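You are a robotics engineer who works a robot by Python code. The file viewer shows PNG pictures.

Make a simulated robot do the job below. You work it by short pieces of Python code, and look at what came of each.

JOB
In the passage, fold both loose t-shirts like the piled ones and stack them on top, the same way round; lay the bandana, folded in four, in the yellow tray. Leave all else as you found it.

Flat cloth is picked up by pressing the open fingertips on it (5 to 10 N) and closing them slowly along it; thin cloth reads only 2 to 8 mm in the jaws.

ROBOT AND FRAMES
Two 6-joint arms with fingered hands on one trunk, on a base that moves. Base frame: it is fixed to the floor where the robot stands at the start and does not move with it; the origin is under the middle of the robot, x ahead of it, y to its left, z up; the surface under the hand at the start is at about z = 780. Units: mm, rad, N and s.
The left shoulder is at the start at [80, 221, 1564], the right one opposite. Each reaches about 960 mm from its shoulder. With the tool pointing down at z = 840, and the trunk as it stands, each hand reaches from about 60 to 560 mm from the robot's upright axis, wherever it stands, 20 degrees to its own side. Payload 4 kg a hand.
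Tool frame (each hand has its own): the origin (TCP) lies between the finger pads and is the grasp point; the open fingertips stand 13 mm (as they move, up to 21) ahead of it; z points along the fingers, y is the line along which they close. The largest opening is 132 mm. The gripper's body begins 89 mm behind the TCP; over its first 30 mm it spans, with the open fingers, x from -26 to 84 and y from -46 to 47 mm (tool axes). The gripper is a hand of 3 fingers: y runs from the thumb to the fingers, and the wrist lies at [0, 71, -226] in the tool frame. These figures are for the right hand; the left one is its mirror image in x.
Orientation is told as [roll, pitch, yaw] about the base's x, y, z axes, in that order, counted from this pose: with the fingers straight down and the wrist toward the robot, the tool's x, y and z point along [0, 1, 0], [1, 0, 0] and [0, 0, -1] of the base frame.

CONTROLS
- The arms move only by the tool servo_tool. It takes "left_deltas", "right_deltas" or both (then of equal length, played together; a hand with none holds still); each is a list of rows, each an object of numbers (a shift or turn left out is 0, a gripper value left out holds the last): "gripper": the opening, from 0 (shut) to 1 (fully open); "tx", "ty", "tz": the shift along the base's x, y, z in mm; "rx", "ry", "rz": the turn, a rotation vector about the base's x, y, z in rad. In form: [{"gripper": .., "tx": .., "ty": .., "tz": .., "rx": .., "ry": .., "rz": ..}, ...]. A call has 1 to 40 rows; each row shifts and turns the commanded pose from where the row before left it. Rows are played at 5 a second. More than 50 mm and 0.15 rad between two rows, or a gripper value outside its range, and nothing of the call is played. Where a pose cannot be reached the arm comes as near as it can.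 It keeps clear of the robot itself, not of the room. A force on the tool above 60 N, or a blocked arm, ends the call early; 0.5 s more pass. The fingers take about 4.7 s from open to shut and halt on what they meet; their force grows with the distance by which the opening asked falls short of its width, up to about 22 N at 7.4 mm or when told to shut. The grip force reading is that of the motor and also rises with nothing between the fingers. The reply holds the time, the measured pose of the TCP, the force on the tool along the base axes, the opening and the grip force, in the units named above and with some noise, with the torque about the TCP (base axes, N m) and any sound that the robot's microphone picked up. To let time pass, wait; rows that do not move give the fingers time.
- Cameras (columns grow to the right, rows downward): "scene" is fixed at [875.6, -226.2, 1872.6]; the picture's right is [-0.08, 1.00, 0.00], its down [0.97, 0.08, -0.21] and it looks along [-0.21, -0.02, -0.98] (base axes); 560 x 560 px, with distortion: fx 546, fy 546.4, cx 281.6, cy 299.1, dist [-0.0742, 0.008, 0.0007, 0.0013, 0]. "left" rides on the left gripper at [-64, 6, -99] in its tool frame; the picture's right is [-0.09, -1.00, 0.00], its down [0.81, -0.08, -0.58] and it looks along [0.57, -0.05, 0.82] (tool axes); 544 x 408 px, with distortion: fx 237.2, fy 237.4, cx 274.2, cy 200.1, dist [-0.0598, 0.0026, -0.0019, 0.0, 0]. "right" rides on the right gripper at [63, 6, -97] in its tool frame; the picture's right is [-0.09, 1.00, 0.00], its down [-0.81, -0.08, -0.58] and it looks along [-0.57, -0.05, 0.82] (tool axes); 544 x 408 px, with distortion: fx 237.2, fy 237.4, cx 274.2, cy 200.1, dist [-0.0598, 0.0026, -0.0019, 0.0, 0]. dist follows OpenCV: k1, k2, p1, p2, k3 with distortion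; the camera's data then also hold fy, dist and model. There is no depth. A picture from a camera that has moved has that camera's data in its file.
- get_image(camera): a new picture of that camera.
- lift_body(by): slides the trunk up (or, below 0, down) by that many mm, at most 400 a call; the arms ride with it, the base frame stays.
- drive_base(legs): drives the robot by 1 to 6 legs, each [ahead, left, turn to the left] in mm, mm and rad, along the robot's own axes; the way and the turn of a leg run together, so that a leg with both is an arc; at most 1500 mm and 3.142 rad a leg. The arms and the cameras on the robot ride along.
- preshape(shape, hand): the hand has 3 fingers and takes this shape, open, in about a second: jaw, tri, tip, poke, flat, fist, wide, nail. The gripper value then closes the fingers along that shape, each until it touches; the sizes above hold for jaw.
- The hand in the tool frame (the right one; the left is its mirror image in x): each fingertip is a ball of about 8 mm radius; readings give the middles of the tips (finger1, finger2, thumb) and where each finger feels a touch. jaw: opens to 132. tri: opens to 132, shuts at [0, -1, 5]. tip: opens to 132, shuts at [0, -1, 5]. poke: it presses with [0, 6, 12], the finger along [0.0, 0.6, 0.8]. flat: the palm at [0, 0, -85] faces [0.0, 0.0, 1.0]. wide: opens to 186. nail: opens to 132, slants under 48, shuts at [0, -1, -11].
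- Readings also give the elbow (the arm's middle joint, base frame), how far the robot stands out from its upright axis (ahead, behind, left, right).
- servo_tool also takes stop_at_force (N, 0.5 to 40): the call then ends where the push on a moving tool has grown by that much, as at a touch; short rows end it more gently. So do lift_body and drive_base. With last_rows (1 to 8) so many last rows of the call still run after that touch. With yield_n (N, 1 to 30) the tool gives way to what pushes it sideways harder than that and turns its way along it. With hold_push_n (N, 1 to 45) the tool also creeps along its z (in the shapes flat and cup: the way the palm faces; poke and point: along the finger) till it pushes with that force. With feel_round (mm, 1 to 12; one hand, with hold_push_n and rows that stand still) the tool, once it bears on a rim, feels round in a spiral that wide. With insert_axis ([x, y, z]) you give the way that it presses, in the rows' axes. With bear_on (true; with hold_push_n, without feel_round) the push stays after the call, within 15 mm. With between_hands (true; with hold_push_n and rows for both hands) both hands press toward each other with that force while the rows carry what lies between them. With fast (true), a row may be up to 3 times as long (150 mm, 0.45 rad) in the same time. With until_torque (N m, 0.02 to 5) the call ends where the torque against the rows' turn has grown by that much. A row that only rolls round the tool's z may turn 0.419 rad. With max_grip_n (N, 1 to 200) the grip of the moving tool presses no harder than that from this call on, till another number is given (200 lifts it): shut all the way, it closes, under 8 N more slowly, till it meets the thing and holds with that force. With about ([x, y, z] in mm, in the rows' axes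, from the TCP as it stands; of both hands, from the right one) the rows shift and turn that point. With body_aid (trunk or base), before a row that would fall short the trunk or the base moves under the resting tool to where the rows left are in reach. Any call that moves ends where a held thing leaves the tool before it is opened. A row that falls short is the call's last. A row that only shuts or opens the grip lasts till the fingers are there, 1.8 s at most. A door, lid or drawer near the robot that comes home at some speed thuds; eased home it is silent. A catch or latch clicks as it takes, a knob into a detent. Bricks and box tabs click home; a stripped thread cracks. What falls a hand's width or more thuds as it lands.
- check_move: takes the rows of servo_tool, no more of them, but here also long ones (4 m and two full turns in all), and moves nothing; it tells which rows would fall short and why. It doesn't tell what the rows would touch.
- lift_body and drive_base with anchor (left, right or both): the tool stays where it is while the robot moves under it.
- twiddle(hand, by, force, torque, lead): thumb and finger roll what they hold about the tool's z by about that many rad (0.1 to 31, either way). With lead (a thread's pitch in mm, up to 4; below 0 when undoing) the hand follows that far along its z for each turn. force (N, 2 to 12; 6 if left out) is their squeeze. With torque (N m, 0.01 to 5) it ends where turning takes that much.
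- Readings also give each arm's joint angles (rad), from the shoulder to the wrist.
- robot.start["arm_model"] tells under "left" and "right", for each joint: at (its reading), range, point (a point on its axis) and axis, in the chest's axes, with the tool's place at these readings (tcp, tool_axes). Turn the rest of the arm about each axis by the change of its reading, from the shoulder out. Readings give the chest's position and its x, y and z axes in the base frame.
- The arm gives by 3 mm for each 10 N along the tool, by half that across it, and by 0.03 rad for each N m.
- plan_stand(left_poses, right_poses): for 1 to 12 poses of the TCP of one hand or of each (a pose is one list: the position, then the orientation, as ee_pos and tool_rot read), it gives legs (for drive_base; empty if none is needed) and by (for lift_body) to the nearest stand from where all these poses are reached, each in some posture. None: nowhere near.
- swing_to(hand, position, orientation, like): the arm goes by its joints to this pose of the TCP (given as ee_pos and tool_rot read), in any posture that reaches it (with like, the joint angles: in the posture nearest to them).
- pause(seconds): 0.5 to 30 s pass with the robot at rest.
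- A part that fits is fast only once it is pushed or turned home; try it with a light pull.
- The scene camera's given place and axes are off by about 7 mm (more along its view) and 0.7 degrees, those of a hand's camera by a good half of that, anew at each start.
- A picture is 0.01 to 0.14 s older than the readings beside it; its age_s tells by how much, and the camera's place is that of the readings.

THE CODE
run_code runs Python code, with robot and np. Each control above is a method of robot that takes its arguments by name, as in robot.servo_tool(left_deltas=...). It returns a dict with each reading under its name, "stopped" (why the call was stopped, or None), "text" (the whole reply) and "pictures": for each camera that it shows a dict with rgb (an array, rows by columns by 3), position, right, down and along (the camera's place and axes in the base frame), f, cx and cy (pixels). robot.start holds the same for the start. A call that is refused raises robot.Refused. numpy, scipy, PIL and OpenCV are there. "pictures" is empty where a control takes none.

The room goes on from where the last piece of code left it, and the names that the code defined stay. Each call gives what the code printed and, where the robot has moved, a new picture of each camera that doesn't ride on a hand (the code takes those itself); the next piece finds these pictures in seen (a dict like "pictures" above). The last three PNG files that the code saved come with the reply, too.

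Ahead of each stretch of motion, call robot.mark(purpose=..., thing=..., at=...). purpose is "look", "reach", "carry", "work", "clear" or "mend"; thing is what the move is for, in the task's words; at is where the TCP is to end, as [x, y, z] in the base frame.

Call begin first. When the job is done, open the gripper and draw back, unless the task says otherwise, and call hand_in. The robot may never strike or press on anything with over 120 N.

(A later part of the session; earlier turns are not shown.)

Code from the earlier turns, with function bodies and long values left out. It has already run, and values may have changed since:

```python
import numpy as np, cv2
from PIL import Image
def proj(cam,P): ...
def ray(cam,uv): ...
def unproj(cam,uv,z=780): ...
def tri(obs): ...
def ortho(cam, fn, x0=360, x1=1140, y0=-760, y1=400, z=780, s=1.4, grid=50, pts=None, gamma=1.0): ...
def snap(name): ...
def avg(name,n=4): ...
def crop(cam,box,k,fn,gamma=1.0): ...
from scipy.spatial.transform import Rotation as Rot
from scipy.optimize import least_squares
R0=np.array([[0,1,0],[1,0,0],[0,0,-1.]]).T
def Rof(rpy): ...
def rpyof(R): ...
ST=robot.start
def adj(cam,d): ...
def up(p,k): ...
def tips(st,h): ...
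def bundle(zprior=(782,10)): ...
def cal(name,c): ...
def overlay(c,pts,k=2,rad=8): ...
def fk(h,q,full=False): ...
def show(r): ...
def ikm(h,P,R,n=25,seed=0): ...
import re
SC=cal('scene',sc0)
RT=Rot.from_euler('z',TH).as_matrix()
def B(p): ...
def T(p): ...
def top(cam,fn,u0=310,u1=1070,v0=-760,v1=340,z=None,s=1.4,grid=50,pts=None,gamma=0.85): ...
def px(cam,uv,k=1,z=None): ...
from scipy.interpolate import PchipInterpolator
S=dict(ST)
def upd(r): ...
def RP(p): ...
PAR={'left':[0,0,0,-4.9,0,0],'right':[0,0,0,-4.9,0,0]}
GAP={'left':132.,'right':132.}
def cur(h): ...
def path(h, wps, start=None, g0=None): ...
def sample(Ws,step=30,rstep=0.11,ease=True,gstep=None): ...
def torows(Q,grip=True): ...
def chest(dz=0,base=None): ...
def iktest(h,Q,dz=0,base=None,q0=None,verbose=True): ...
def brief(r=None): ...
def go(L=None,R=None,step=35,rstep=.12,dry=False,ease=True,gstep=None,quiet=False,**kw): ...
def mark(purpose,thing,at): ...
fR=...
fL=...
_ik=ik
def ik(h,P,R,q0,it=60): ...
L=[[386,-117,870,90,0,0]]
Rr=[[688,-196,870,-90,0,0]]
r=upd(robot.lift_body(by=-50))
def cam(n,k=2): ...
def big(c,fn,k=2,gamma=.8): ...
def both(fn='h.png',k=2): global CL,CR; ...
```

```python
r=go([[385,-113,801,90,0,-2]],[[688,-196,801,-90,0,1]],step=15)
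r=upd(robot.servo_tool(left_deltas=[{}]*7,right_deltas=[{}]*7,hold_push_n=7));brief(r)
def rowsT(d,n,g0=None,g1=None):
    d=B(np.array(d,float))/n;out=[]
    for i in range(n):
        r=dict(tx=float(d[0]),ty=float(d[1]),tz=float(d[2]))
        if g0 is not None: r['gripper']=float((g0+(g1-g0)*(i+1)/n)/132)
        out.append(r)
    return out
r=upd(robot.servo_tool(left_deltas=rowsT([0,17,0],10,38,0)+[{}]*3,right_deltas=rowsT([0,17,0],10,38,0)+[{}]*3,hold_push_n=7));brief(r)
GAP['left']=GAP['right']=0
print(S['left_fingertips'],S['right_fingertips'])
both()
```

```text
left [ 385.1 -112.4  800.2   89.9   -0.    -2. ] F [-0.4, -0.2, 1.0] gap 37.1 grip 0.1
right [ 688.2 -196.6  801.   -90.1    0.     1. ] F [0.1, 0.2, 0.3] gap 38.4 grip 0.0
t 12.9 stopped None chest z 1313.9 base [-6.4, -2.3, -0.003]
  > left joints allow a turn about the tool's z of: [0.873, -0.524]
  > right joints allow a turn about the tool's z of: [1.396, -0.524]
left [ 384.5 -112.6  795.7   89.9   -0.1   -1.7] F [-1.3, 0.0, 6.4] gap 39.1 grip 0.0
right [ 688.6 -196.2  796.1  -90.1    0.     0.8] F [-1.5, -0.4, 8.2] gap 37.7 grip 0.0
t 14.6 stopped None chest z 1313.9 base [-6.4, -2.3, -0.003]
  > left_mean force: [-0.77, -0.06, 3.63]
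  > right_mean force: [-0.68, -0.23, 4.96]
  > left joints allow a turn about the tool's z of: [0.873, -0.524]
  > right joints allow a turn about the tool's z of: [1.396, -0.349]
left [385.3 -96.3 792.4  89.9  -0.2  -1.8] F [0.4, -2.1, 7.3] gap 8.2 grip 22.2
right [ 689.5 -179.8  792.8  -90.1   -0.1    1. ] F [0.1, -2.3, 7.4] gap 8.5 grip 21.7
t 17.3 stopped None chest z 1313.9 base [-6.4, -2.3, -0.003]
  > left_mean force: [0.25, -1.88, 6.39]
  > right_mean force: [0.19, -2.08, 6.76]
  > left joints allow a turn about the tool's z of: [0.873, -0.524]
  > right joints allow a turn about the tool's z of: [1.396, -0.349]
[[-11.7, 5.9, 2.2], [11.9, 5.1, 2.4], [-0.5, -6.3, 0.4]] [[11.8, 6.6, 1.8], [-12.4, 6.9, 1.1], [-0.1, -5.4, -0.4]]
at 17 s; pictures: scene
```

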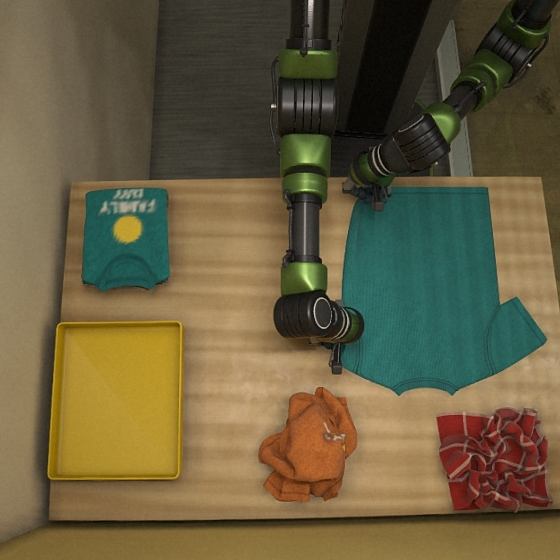

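View /workdir/runs/start0/h.png

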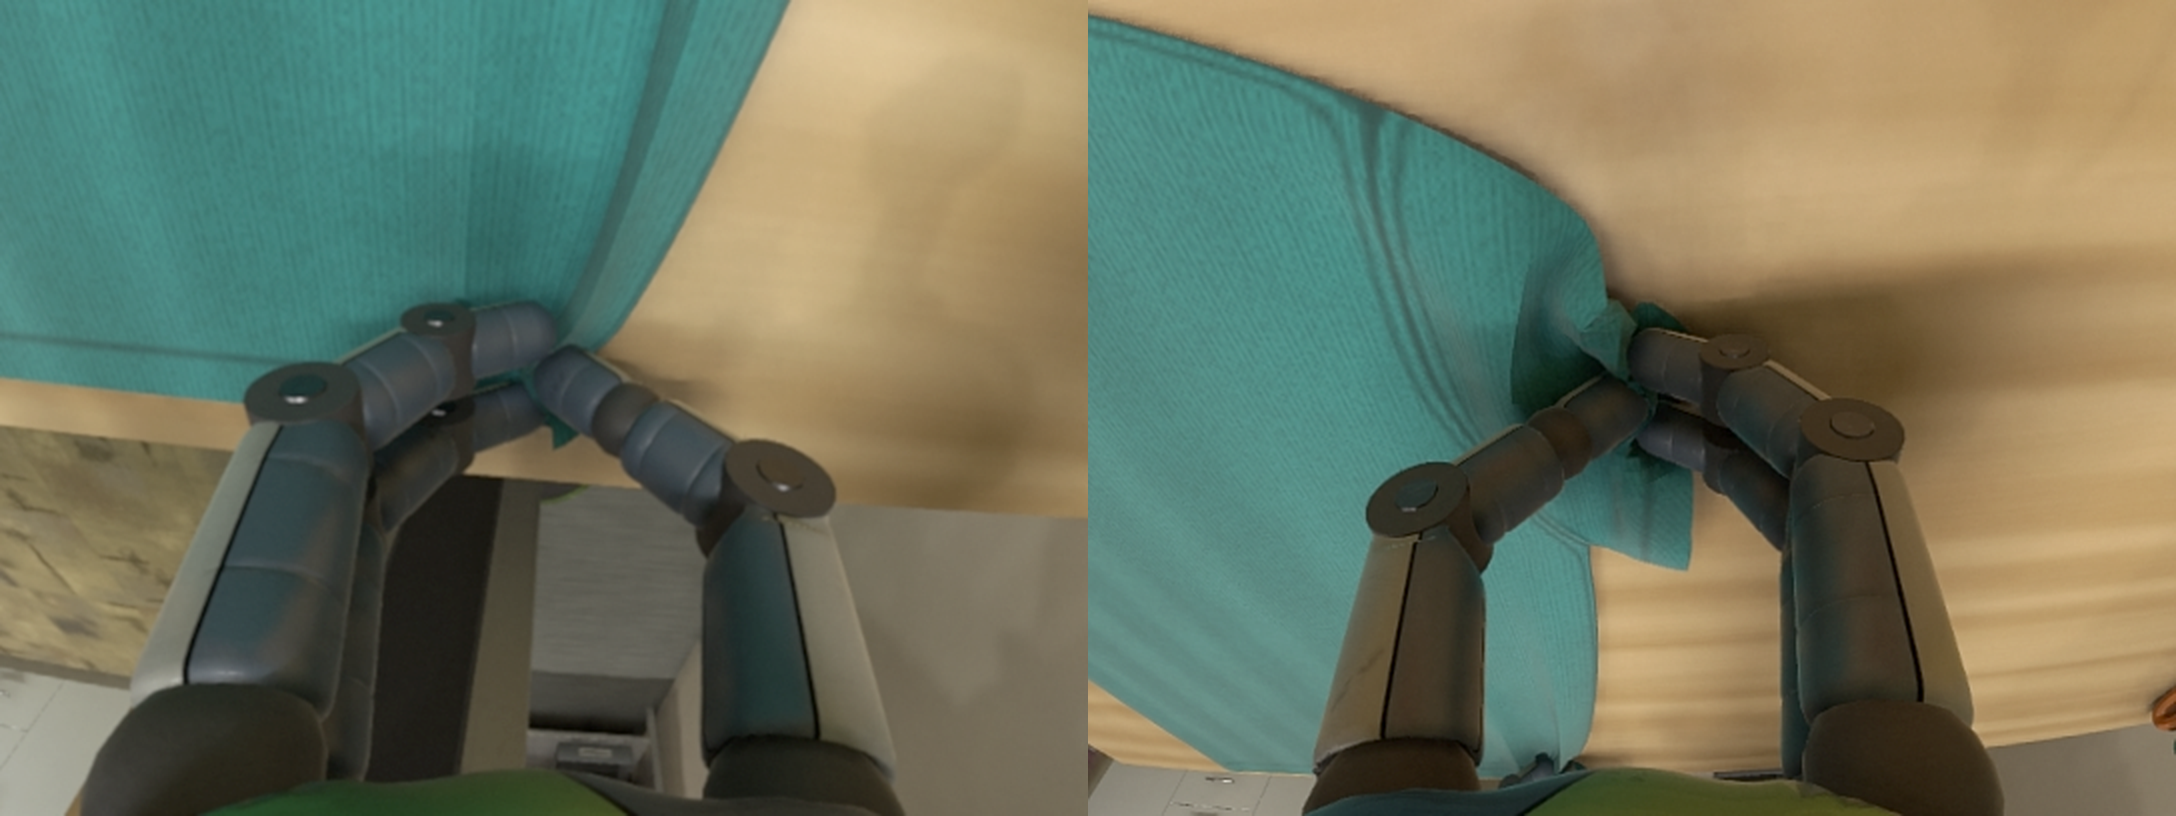

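```python
mark('work','teal t-shirt',[690,30,815])
r=go([[385,-96,815,90,0,0]],[[689,-172,835,-90,0,0]],step=10)
def scene(fn='o.png',**k):
    global SC
    SC=cam('scene',3);top(SC,fn,**k)
scene(u0=310,u1=900,v0=-350,v1=340,s=2)
both('h1.png')
```

```text
left [385.1 -94.8 812.4  90.3   0.1  -0.4] F [-0.4, -0.1, 0.3] gap 7.8 grip 22.0
right [ 687.9 -171.3  831.6  -90.1    0.2   -0.1] F [0.1, 0.1, -0.4] gap 6.8 grip 21.9
t 19.2 stopped None chest z 1313.9 base [-6.4, -2.3, -0.003]
  > left joints allow a turn about the tool's z of: [0.873, -0.524]
  > right joints allow a turn about the tool's z of: [1.222, -0.698]
at 20 s; pictures: scene, o.png
```

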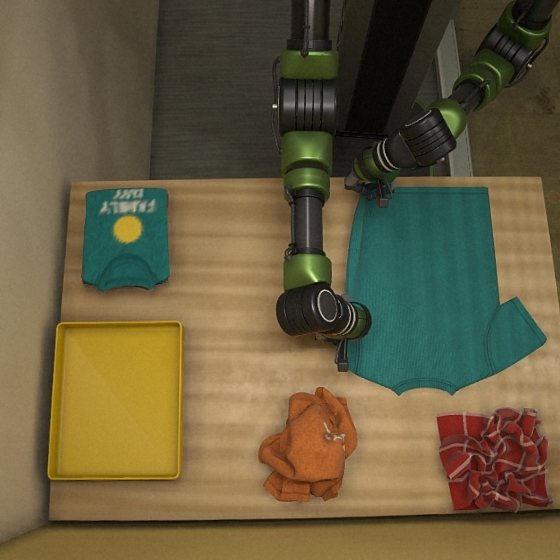

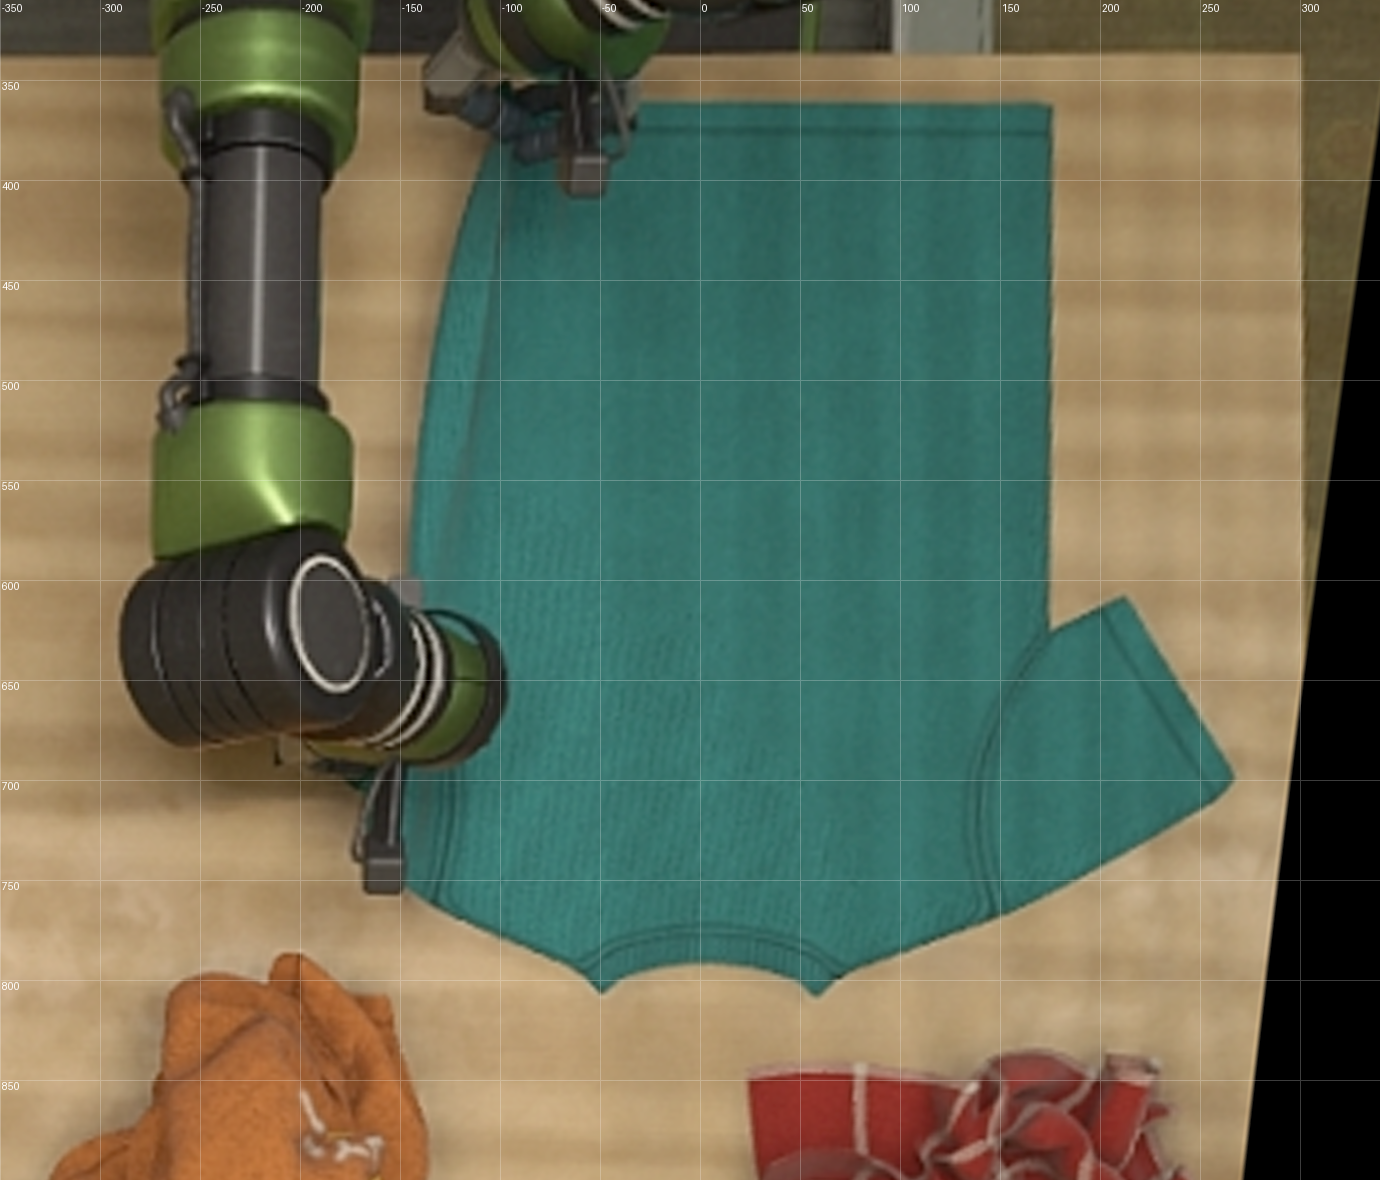

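View /workdir/runs/start0/h1.png

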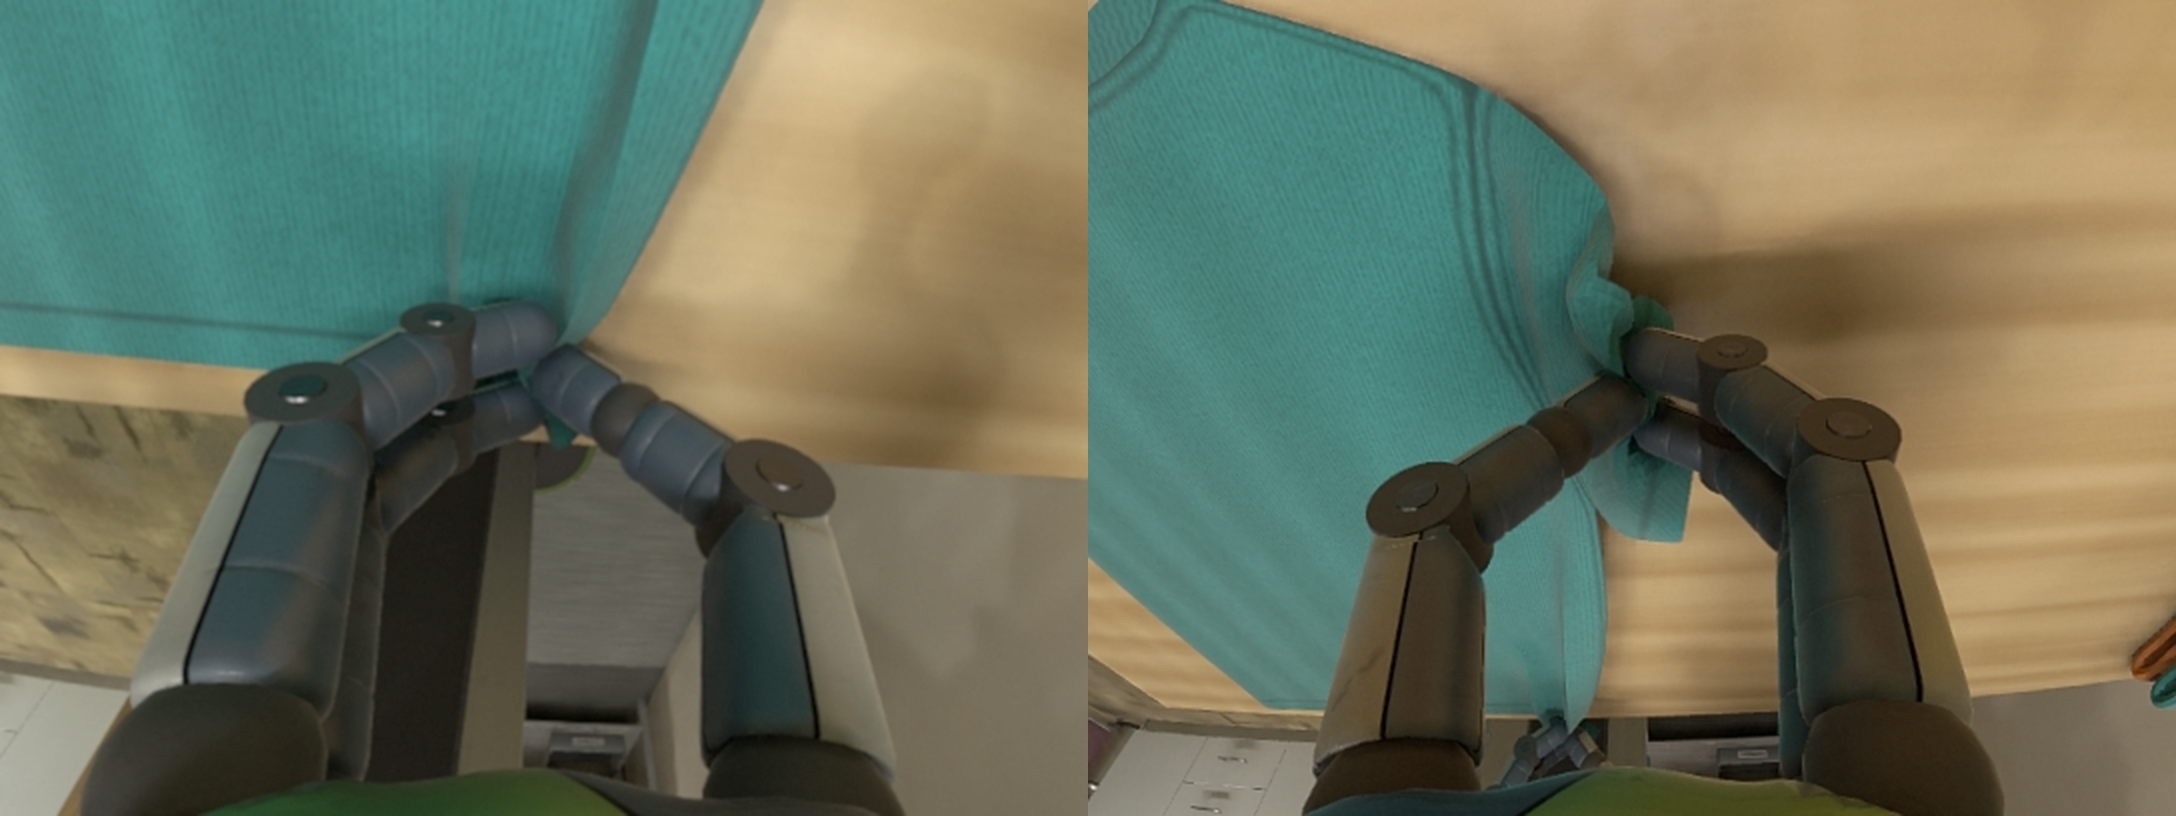

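```python
def both(fn='h.png',k=2,gamma=.8):
    global CL,CR
    CL=cam('left');CR=cam('right')
    a=big(CL,None,k,gamma);b=big(CR,None,k,gamma);I=Image.new('RGB',(a.width*2,a.height));I.paste(a,(0,0));I.paste(b,(a.width,0));I.resize((1800,675),Image.LANCZOS).save(fn)
L=[[385,-88,832,90,0,3],[385,-72,842,90,0,8]];Rr=[[688,-140,875,-90,0,3],[688,-75,898,-90,-8,12]]
go(L,Rr,dry=True,step=20)
r=go(L,Rr,step=20)
scene(u0=310,u1=900,v0=-350,v1=340,s=2)
both()
```

```text
left bad [] | elbow min 1.96 wrist max 1.52 jump 0.03
right bad [] | elbow min 0.90 wrist max 1.72 jump 0.06
9 rows; every row is in reach
left fingertips at the last pose, as now bent (base frame): [[401.0, -33.0, 839.0], [378.0, -35.0, 839.0], [390.0, -45.0, 842.0]]
right fingertips at the last pose, as now bent (base frame): [[705.0, -21.0, 898.0], [681.0, -25.0, 895.0], [692.0, -11.0, 897.0]]
left [385.2 -71.8 841.8  89.9   0.1   8.2] F [0.0, -0.4, 0.1] gap 7.8 grip 22.3
right [688.1 -75.3 897.8 -89.8  -7.8  12.1] F [-0.5, 0.6, -0.2] gap 6.8 grip 22.0
t 21.9 stopped None chest z 1313.9 base [-6.4, -2.3, -0.003]
  > left joints allow a turn about the tool's z of: [0.698, -0.698]
  > right joints allow a turn about the tool's z of: [1.222, -0.698]
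at 22 s; pictures: scene, o.png, h.png
```

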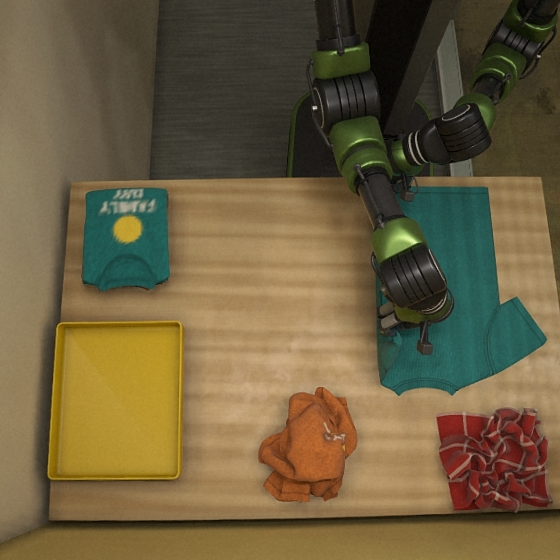

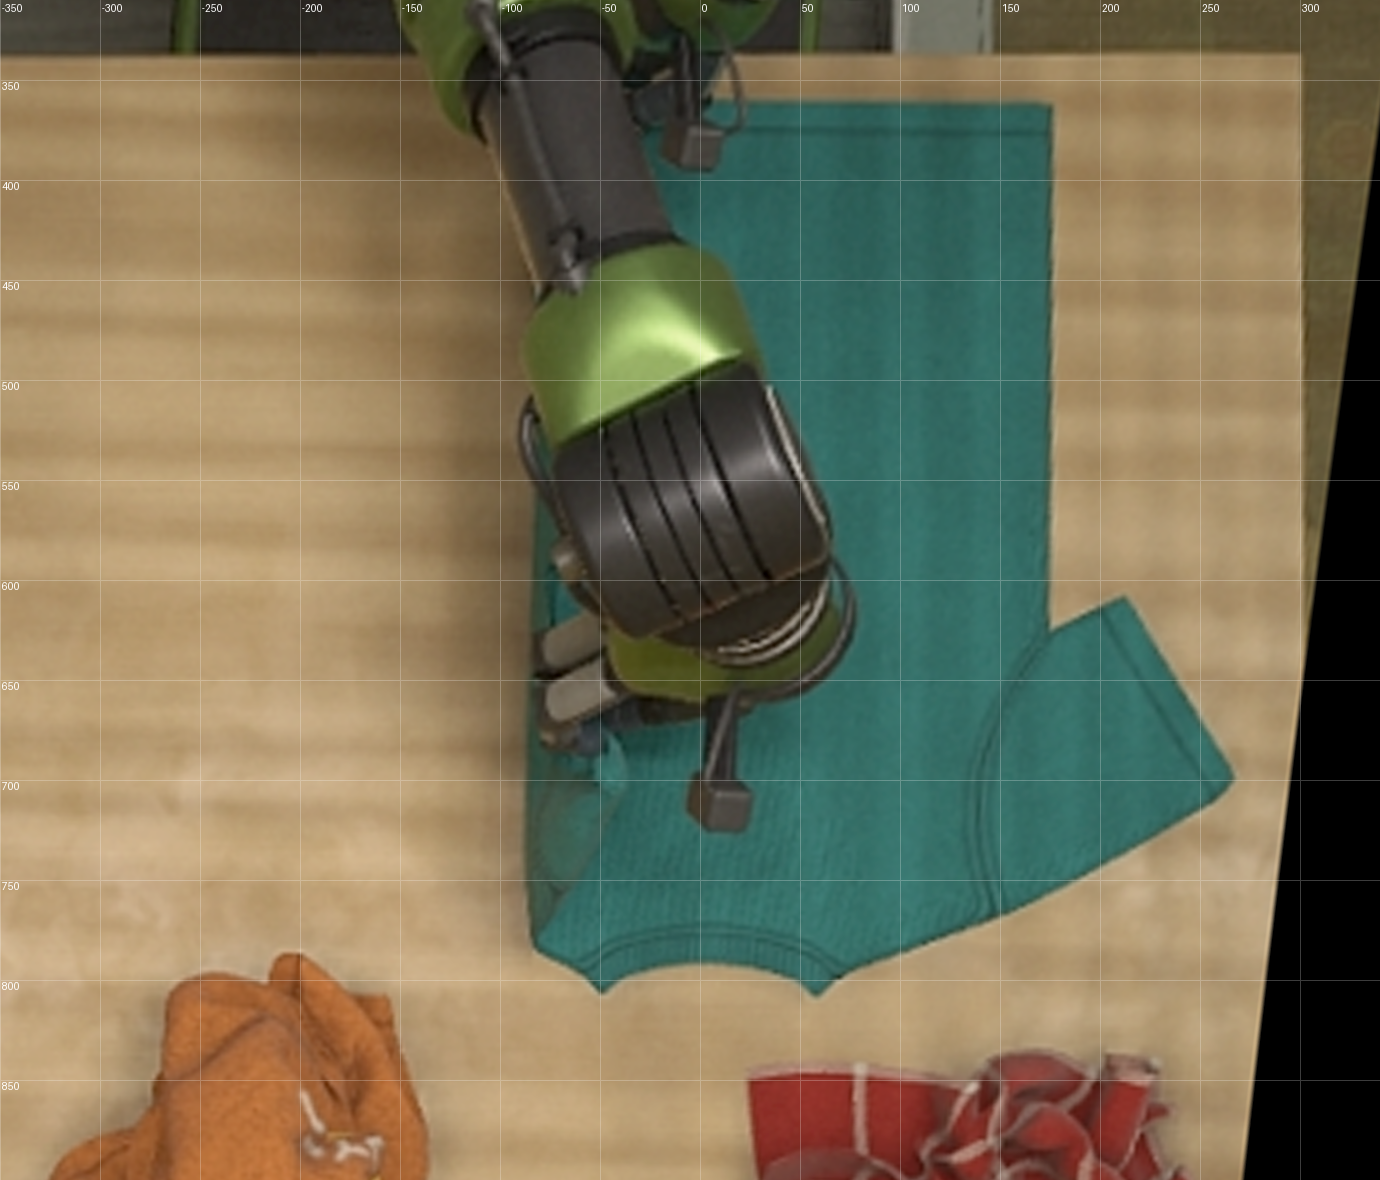

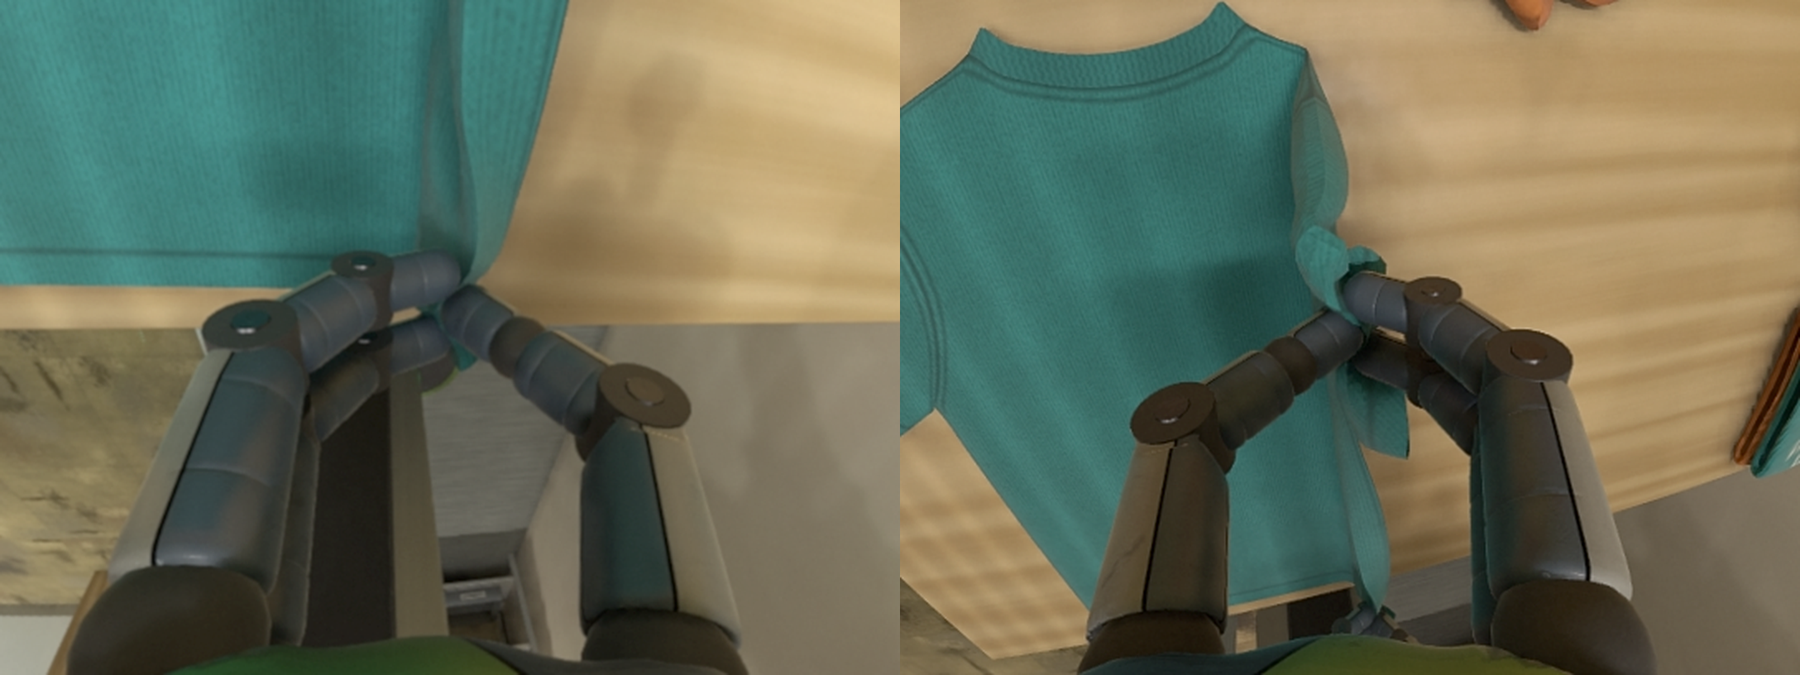

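```python
K9=900/544
print('valley L cam',px(CL,(420,240),K9),px(CL,(432,100),K9),px(CL,(447,0),K9))
print('R cam',px(CR,(453,583),K9),px(CR,(408,50),K9),px(CR,(395,150),K9))
L=[[385,-50,832,90,0,20],[385,-28,812,90,0,32]];Rr=[[688,-15,872,-90,-14,25],[688,32,815,-90,-20,40]]
Q=go(L,Rr,dry=True,step=20)
```

```text
valley L cam [383.841 -65.664 781.5  ] [436.929 -67.419 781.5  ] [466.188 -70.304 781.5  ]
R cam [350.886 -63.926 781.5  ] [784.76  -86.258 781.5  ] [740.326 -72.841 781.5  ]
left bad [] | elbow min 1.99 wrist max 1.51 jump 0.08
right bad [] | elbow min 0.53 wrist max 1.66 jump 0.15
9 rows; every row is in reach
left fingertips at the last pose, as now bent (base frame): [[398.0, 9.0, 807.0], [374.0, 7.0, 807.0], [386.0, -1.0, 814.0]]
right fingertips at the last pose, as now bent (base frame): [[695.0, 87.0, 821.0], [673.0, 81.0, 814.0], [684.0, 94.0, 811.0]]
at 22 s; pictures: scene
```

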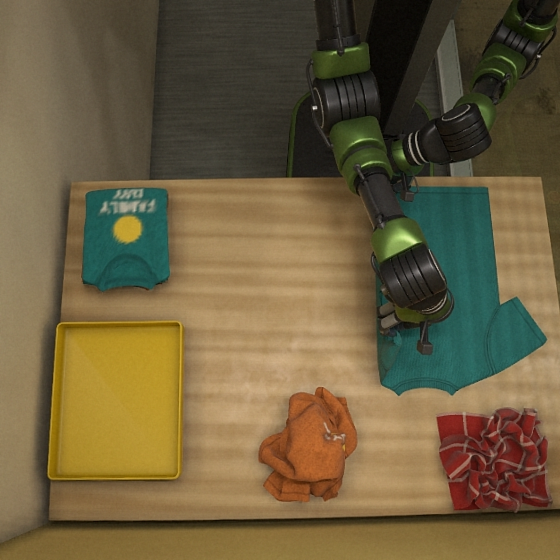

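```python
L=[[385,-52,828,90,0,18],[385,-36,808,90,0,28]];Rr=[[688,-22,868,-90,-12,22],[688,20,814,-90,-15,35]]
r=go(L,Rr,step=18)
scene(u0=310,u1=900,v0=-350,v1=340,s=2)
both()
```

```text
left [384.9 -35.9 808.1  90.    0.   27.9] F [1.0, -0.3, 0.8] gap 7.8 grip 21.6
right [688.5  20.7 814.2 -89.9 -15.3  34.8] F [-1.2, 1.6, 0.0] gap 6.8 grip 22.2
t 24.8 stopped None chest z 1313.9 base [-6.4, -2.3, -0.003]
  > left joints allow a turn about the tool's z of: [0.873, -0.873]
  > right joints allow a turn about the tool's z of: [0.873, -0.175]
at 25 s; pictures: scene, o.png, h.png
```

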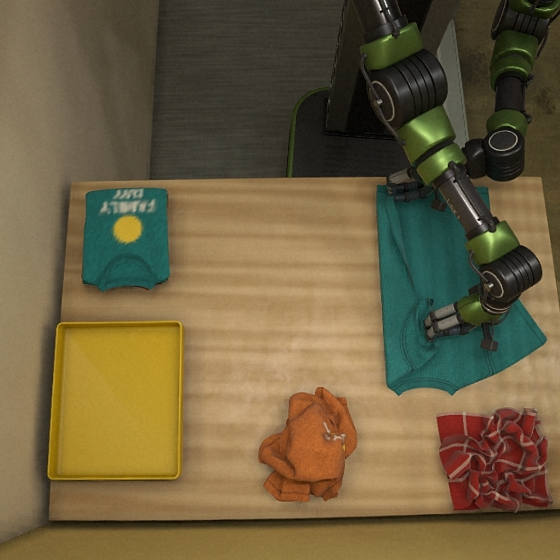

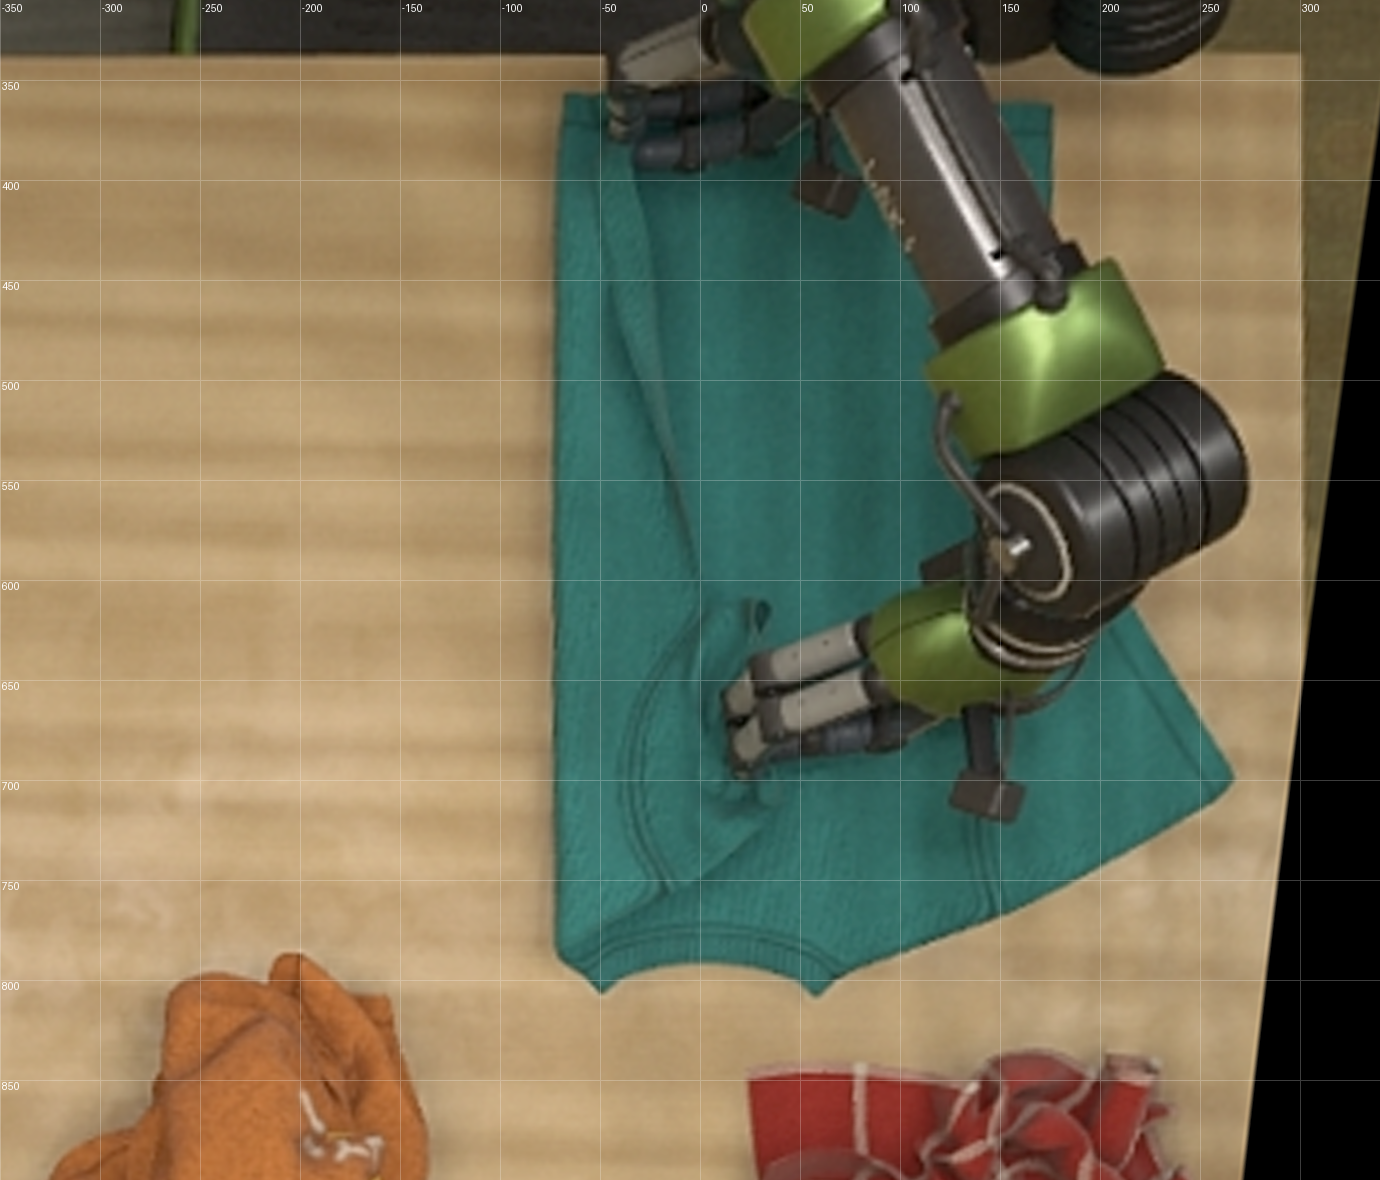

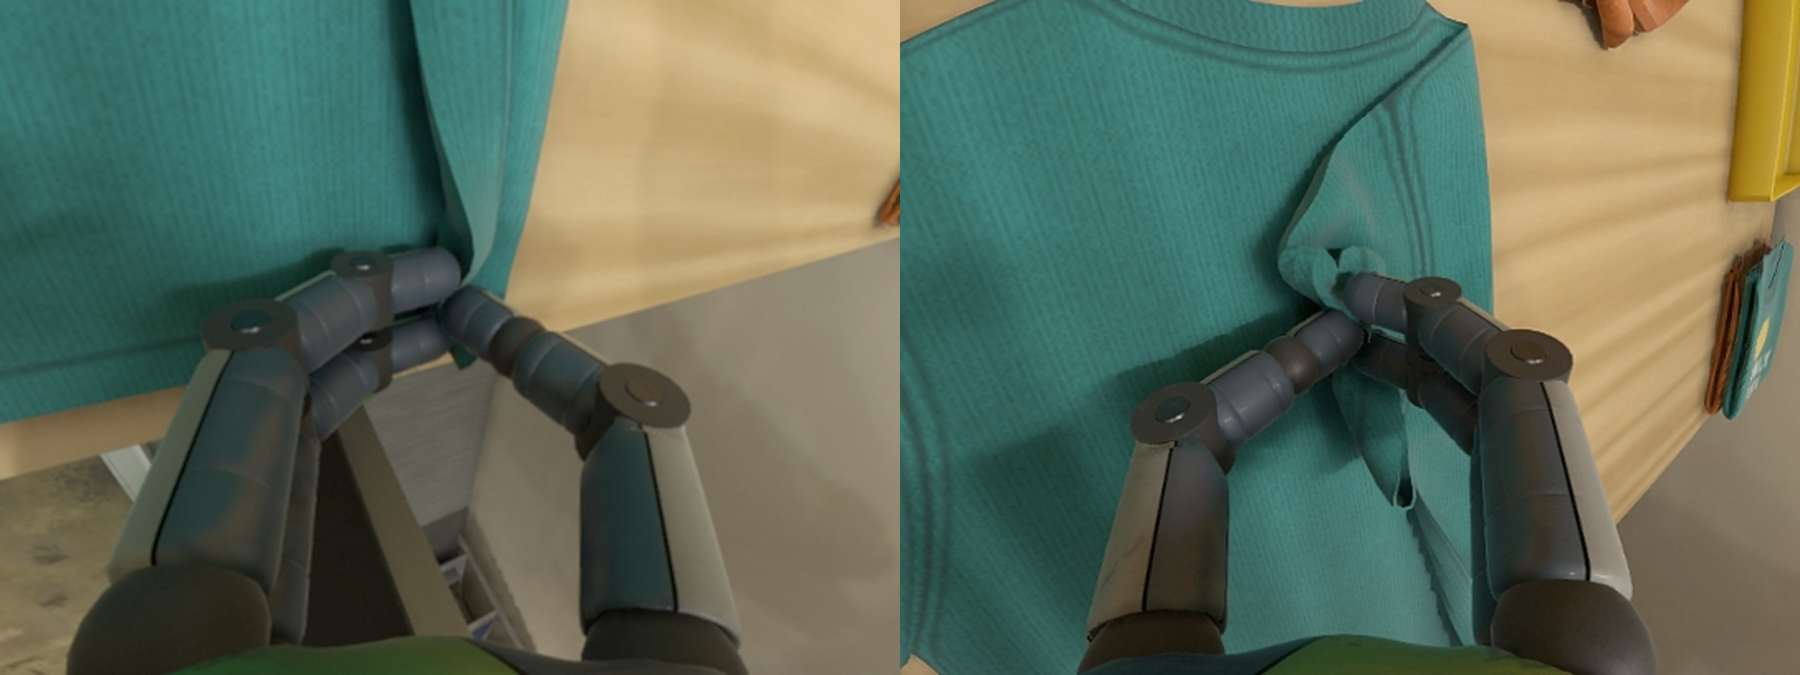

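```python
mark('clear','teal t-shirt',[680,95,850])
L=[[385,-44,809,90,0,28,6],[385,-36,814,90,0,28,34],[385,5,826,90,0,25,38],[385,35,850,90,0,15,38]]
Rr=[[688,10,813,-90,-15,35,6],[688,18,820,-90,-15,35,34],[686,65,834,-90,-20,28,38],[675,95,860,-90,-22,15,38]]
Q=go(L,Rr,dry=True,step=20)
r=go(L,Rr,step=20)
scene(u0=310,u1=900,v0=-350,v1=340,s=2)
both()
```

```text
left bad [] | elbow min 2.00 wrist max 1.69 jump 0.07
right bad [] | elbow min 0.60 wrist max 1.26 jump 0.12
13 rows; every row is in reach
left fingertips at the last pose, as now bent (base frame): [[392.0, 73.0, 847.0], [368.0, 71.0, 847.0], [381.0, 61.0, 851.0]]
right fingertips at the last pose, as now bent (base frame): [[677.0, 147.0, 863.0], [655.0, 143.0, 854.0], [664.0, 157.0, 858.0]]
left [384.7  34.6 849.7  90.   -0.1  14.8] F [0.2, -0.7, 0.4] gap 37.1 grip 0.1
right [674.9  94.7 859.7 -90.1 -21.8  15.2] F [-0.7, 1.7, 0.1] gap 37.4 grip 0.1
t 28.3 stopped None chest z 1313.8 base [-6.4, -2.3, -0.003]
  > left joints allow a turn about the tool's z of: [0.524, -0.873]
  > right joints allow a turn about the tool's z of: [0.698, -1.047]
at 28 s; pictures: scene, o.png, h.png
```

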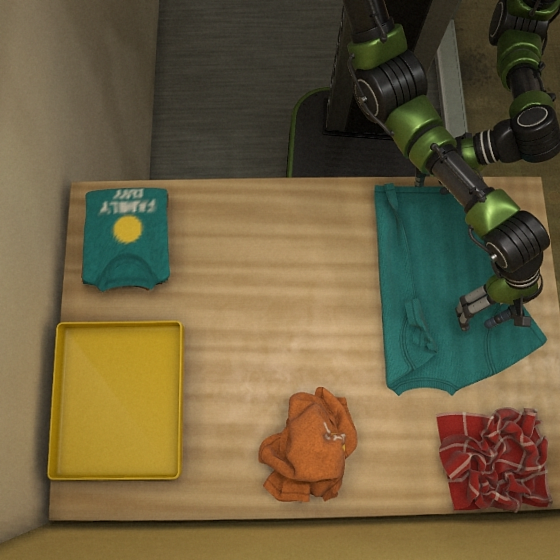

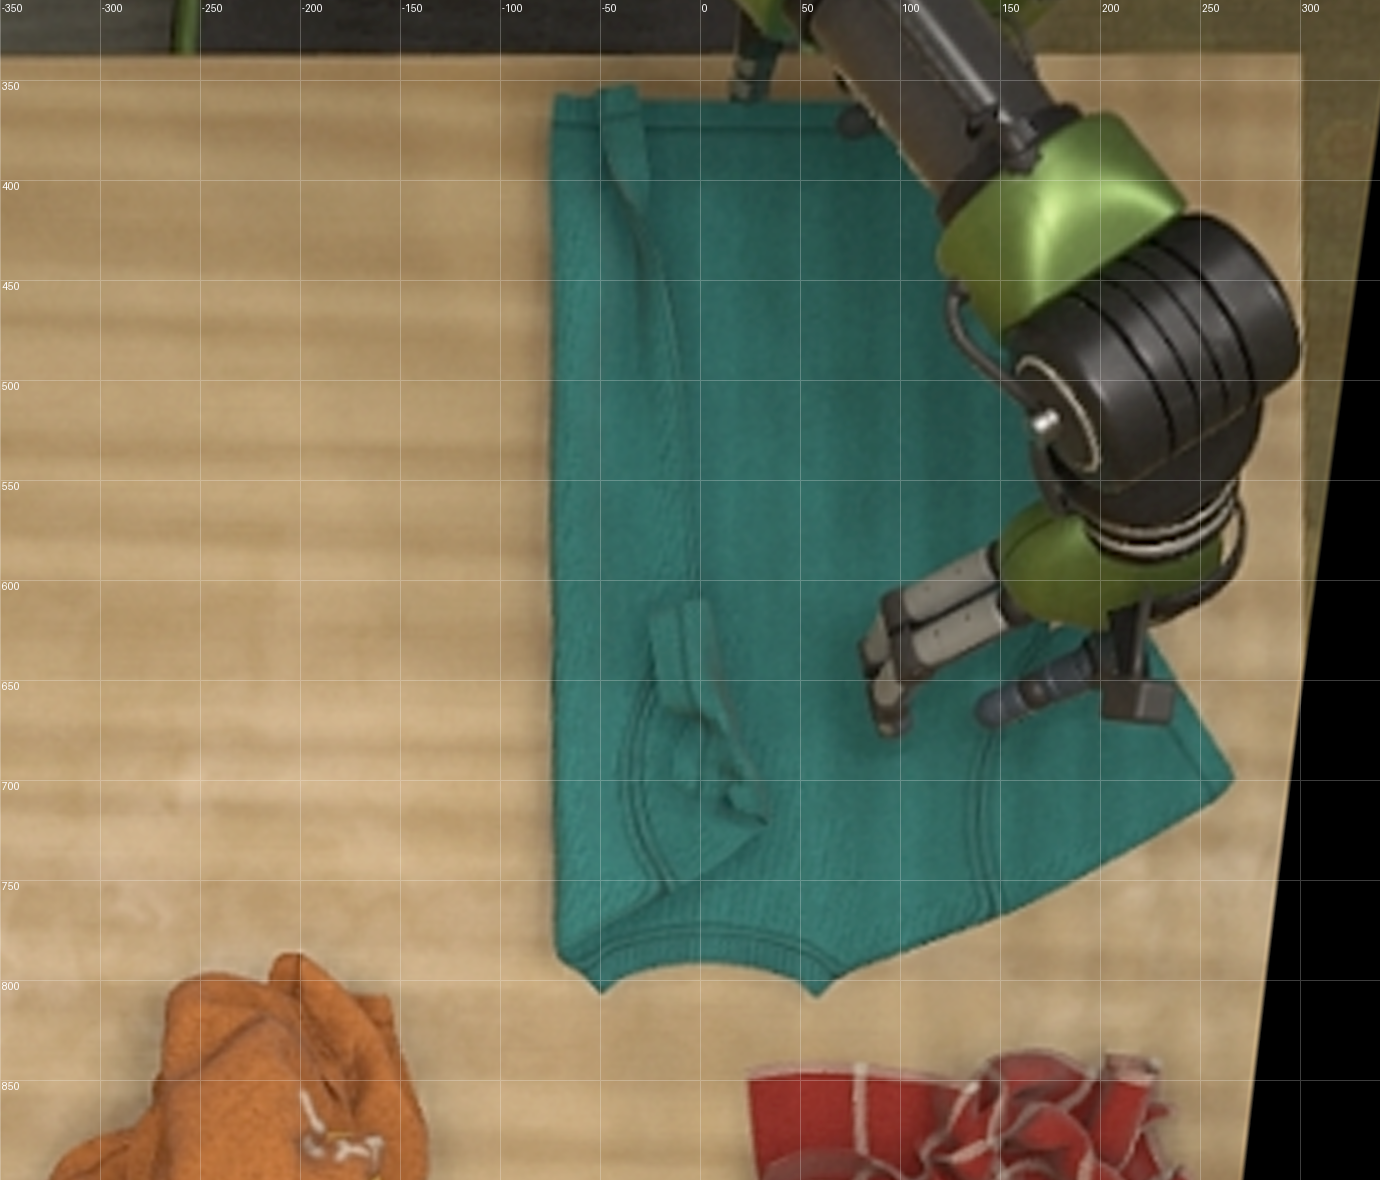

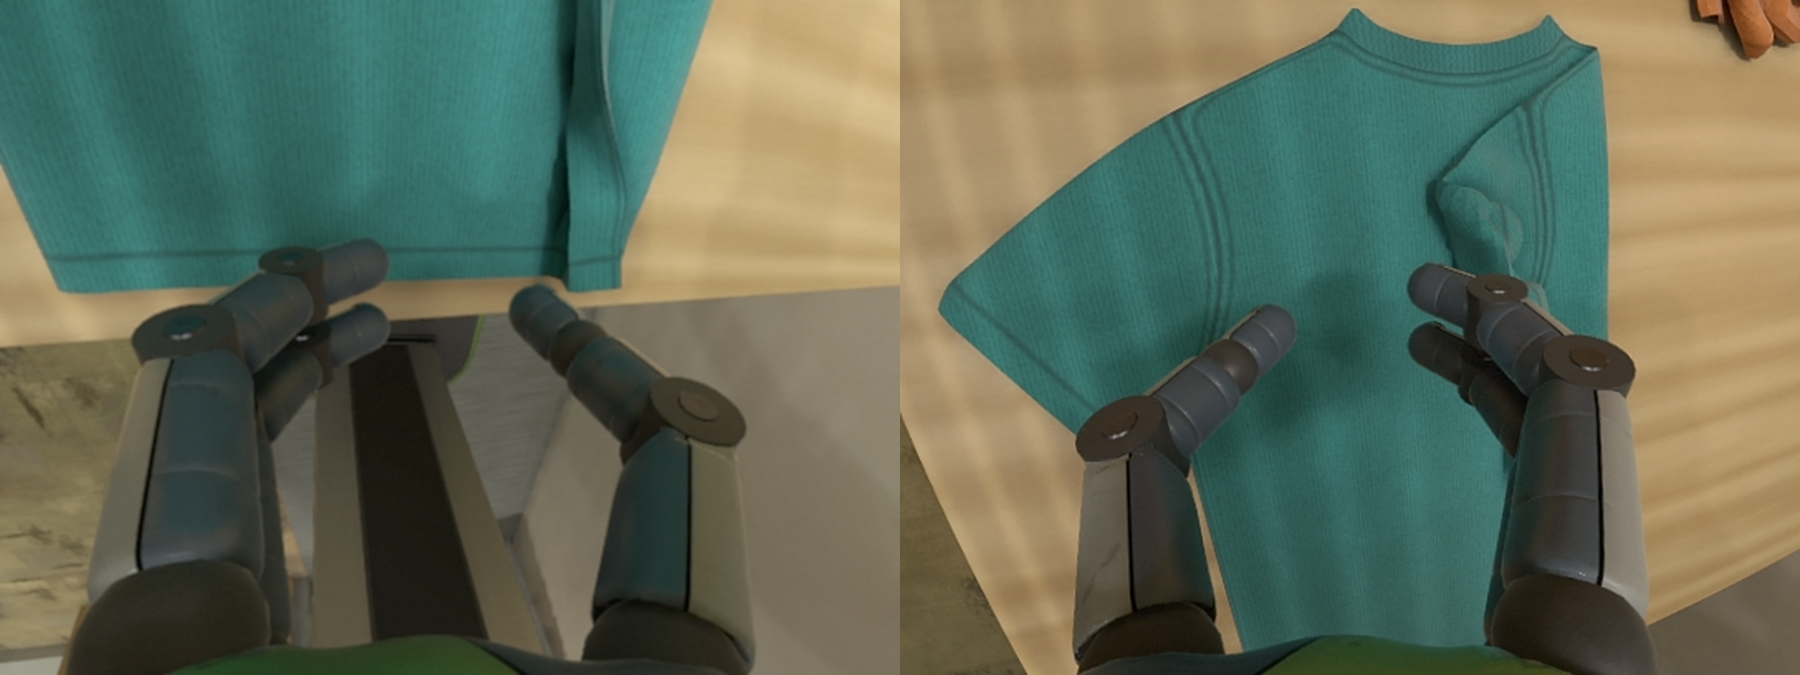

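```python
CL=cam('left',4);CR=cam('right',4);SC=cam('scene',6)
top(CL,'a.png',335,500,-110,40,z=788,s=6,grid=20)
a=top(CR,None,590,810,-100,80,z=788,s=4.5,grid=20);b=top(SC,None,590,810,-100,80,z=788,s=4.5,grid=20)
def side(ims,fn):
    I=Image.new('RGB',(sum(i.width for i in ims),max(i.height for i in ims)));x=0
    for i in ims: I.paste(i,(x,0));x+=i.width
    I.save(fn)
side([a,b],'b.png')
```

```text
at 28 s; pictures: a.png, b.png
```

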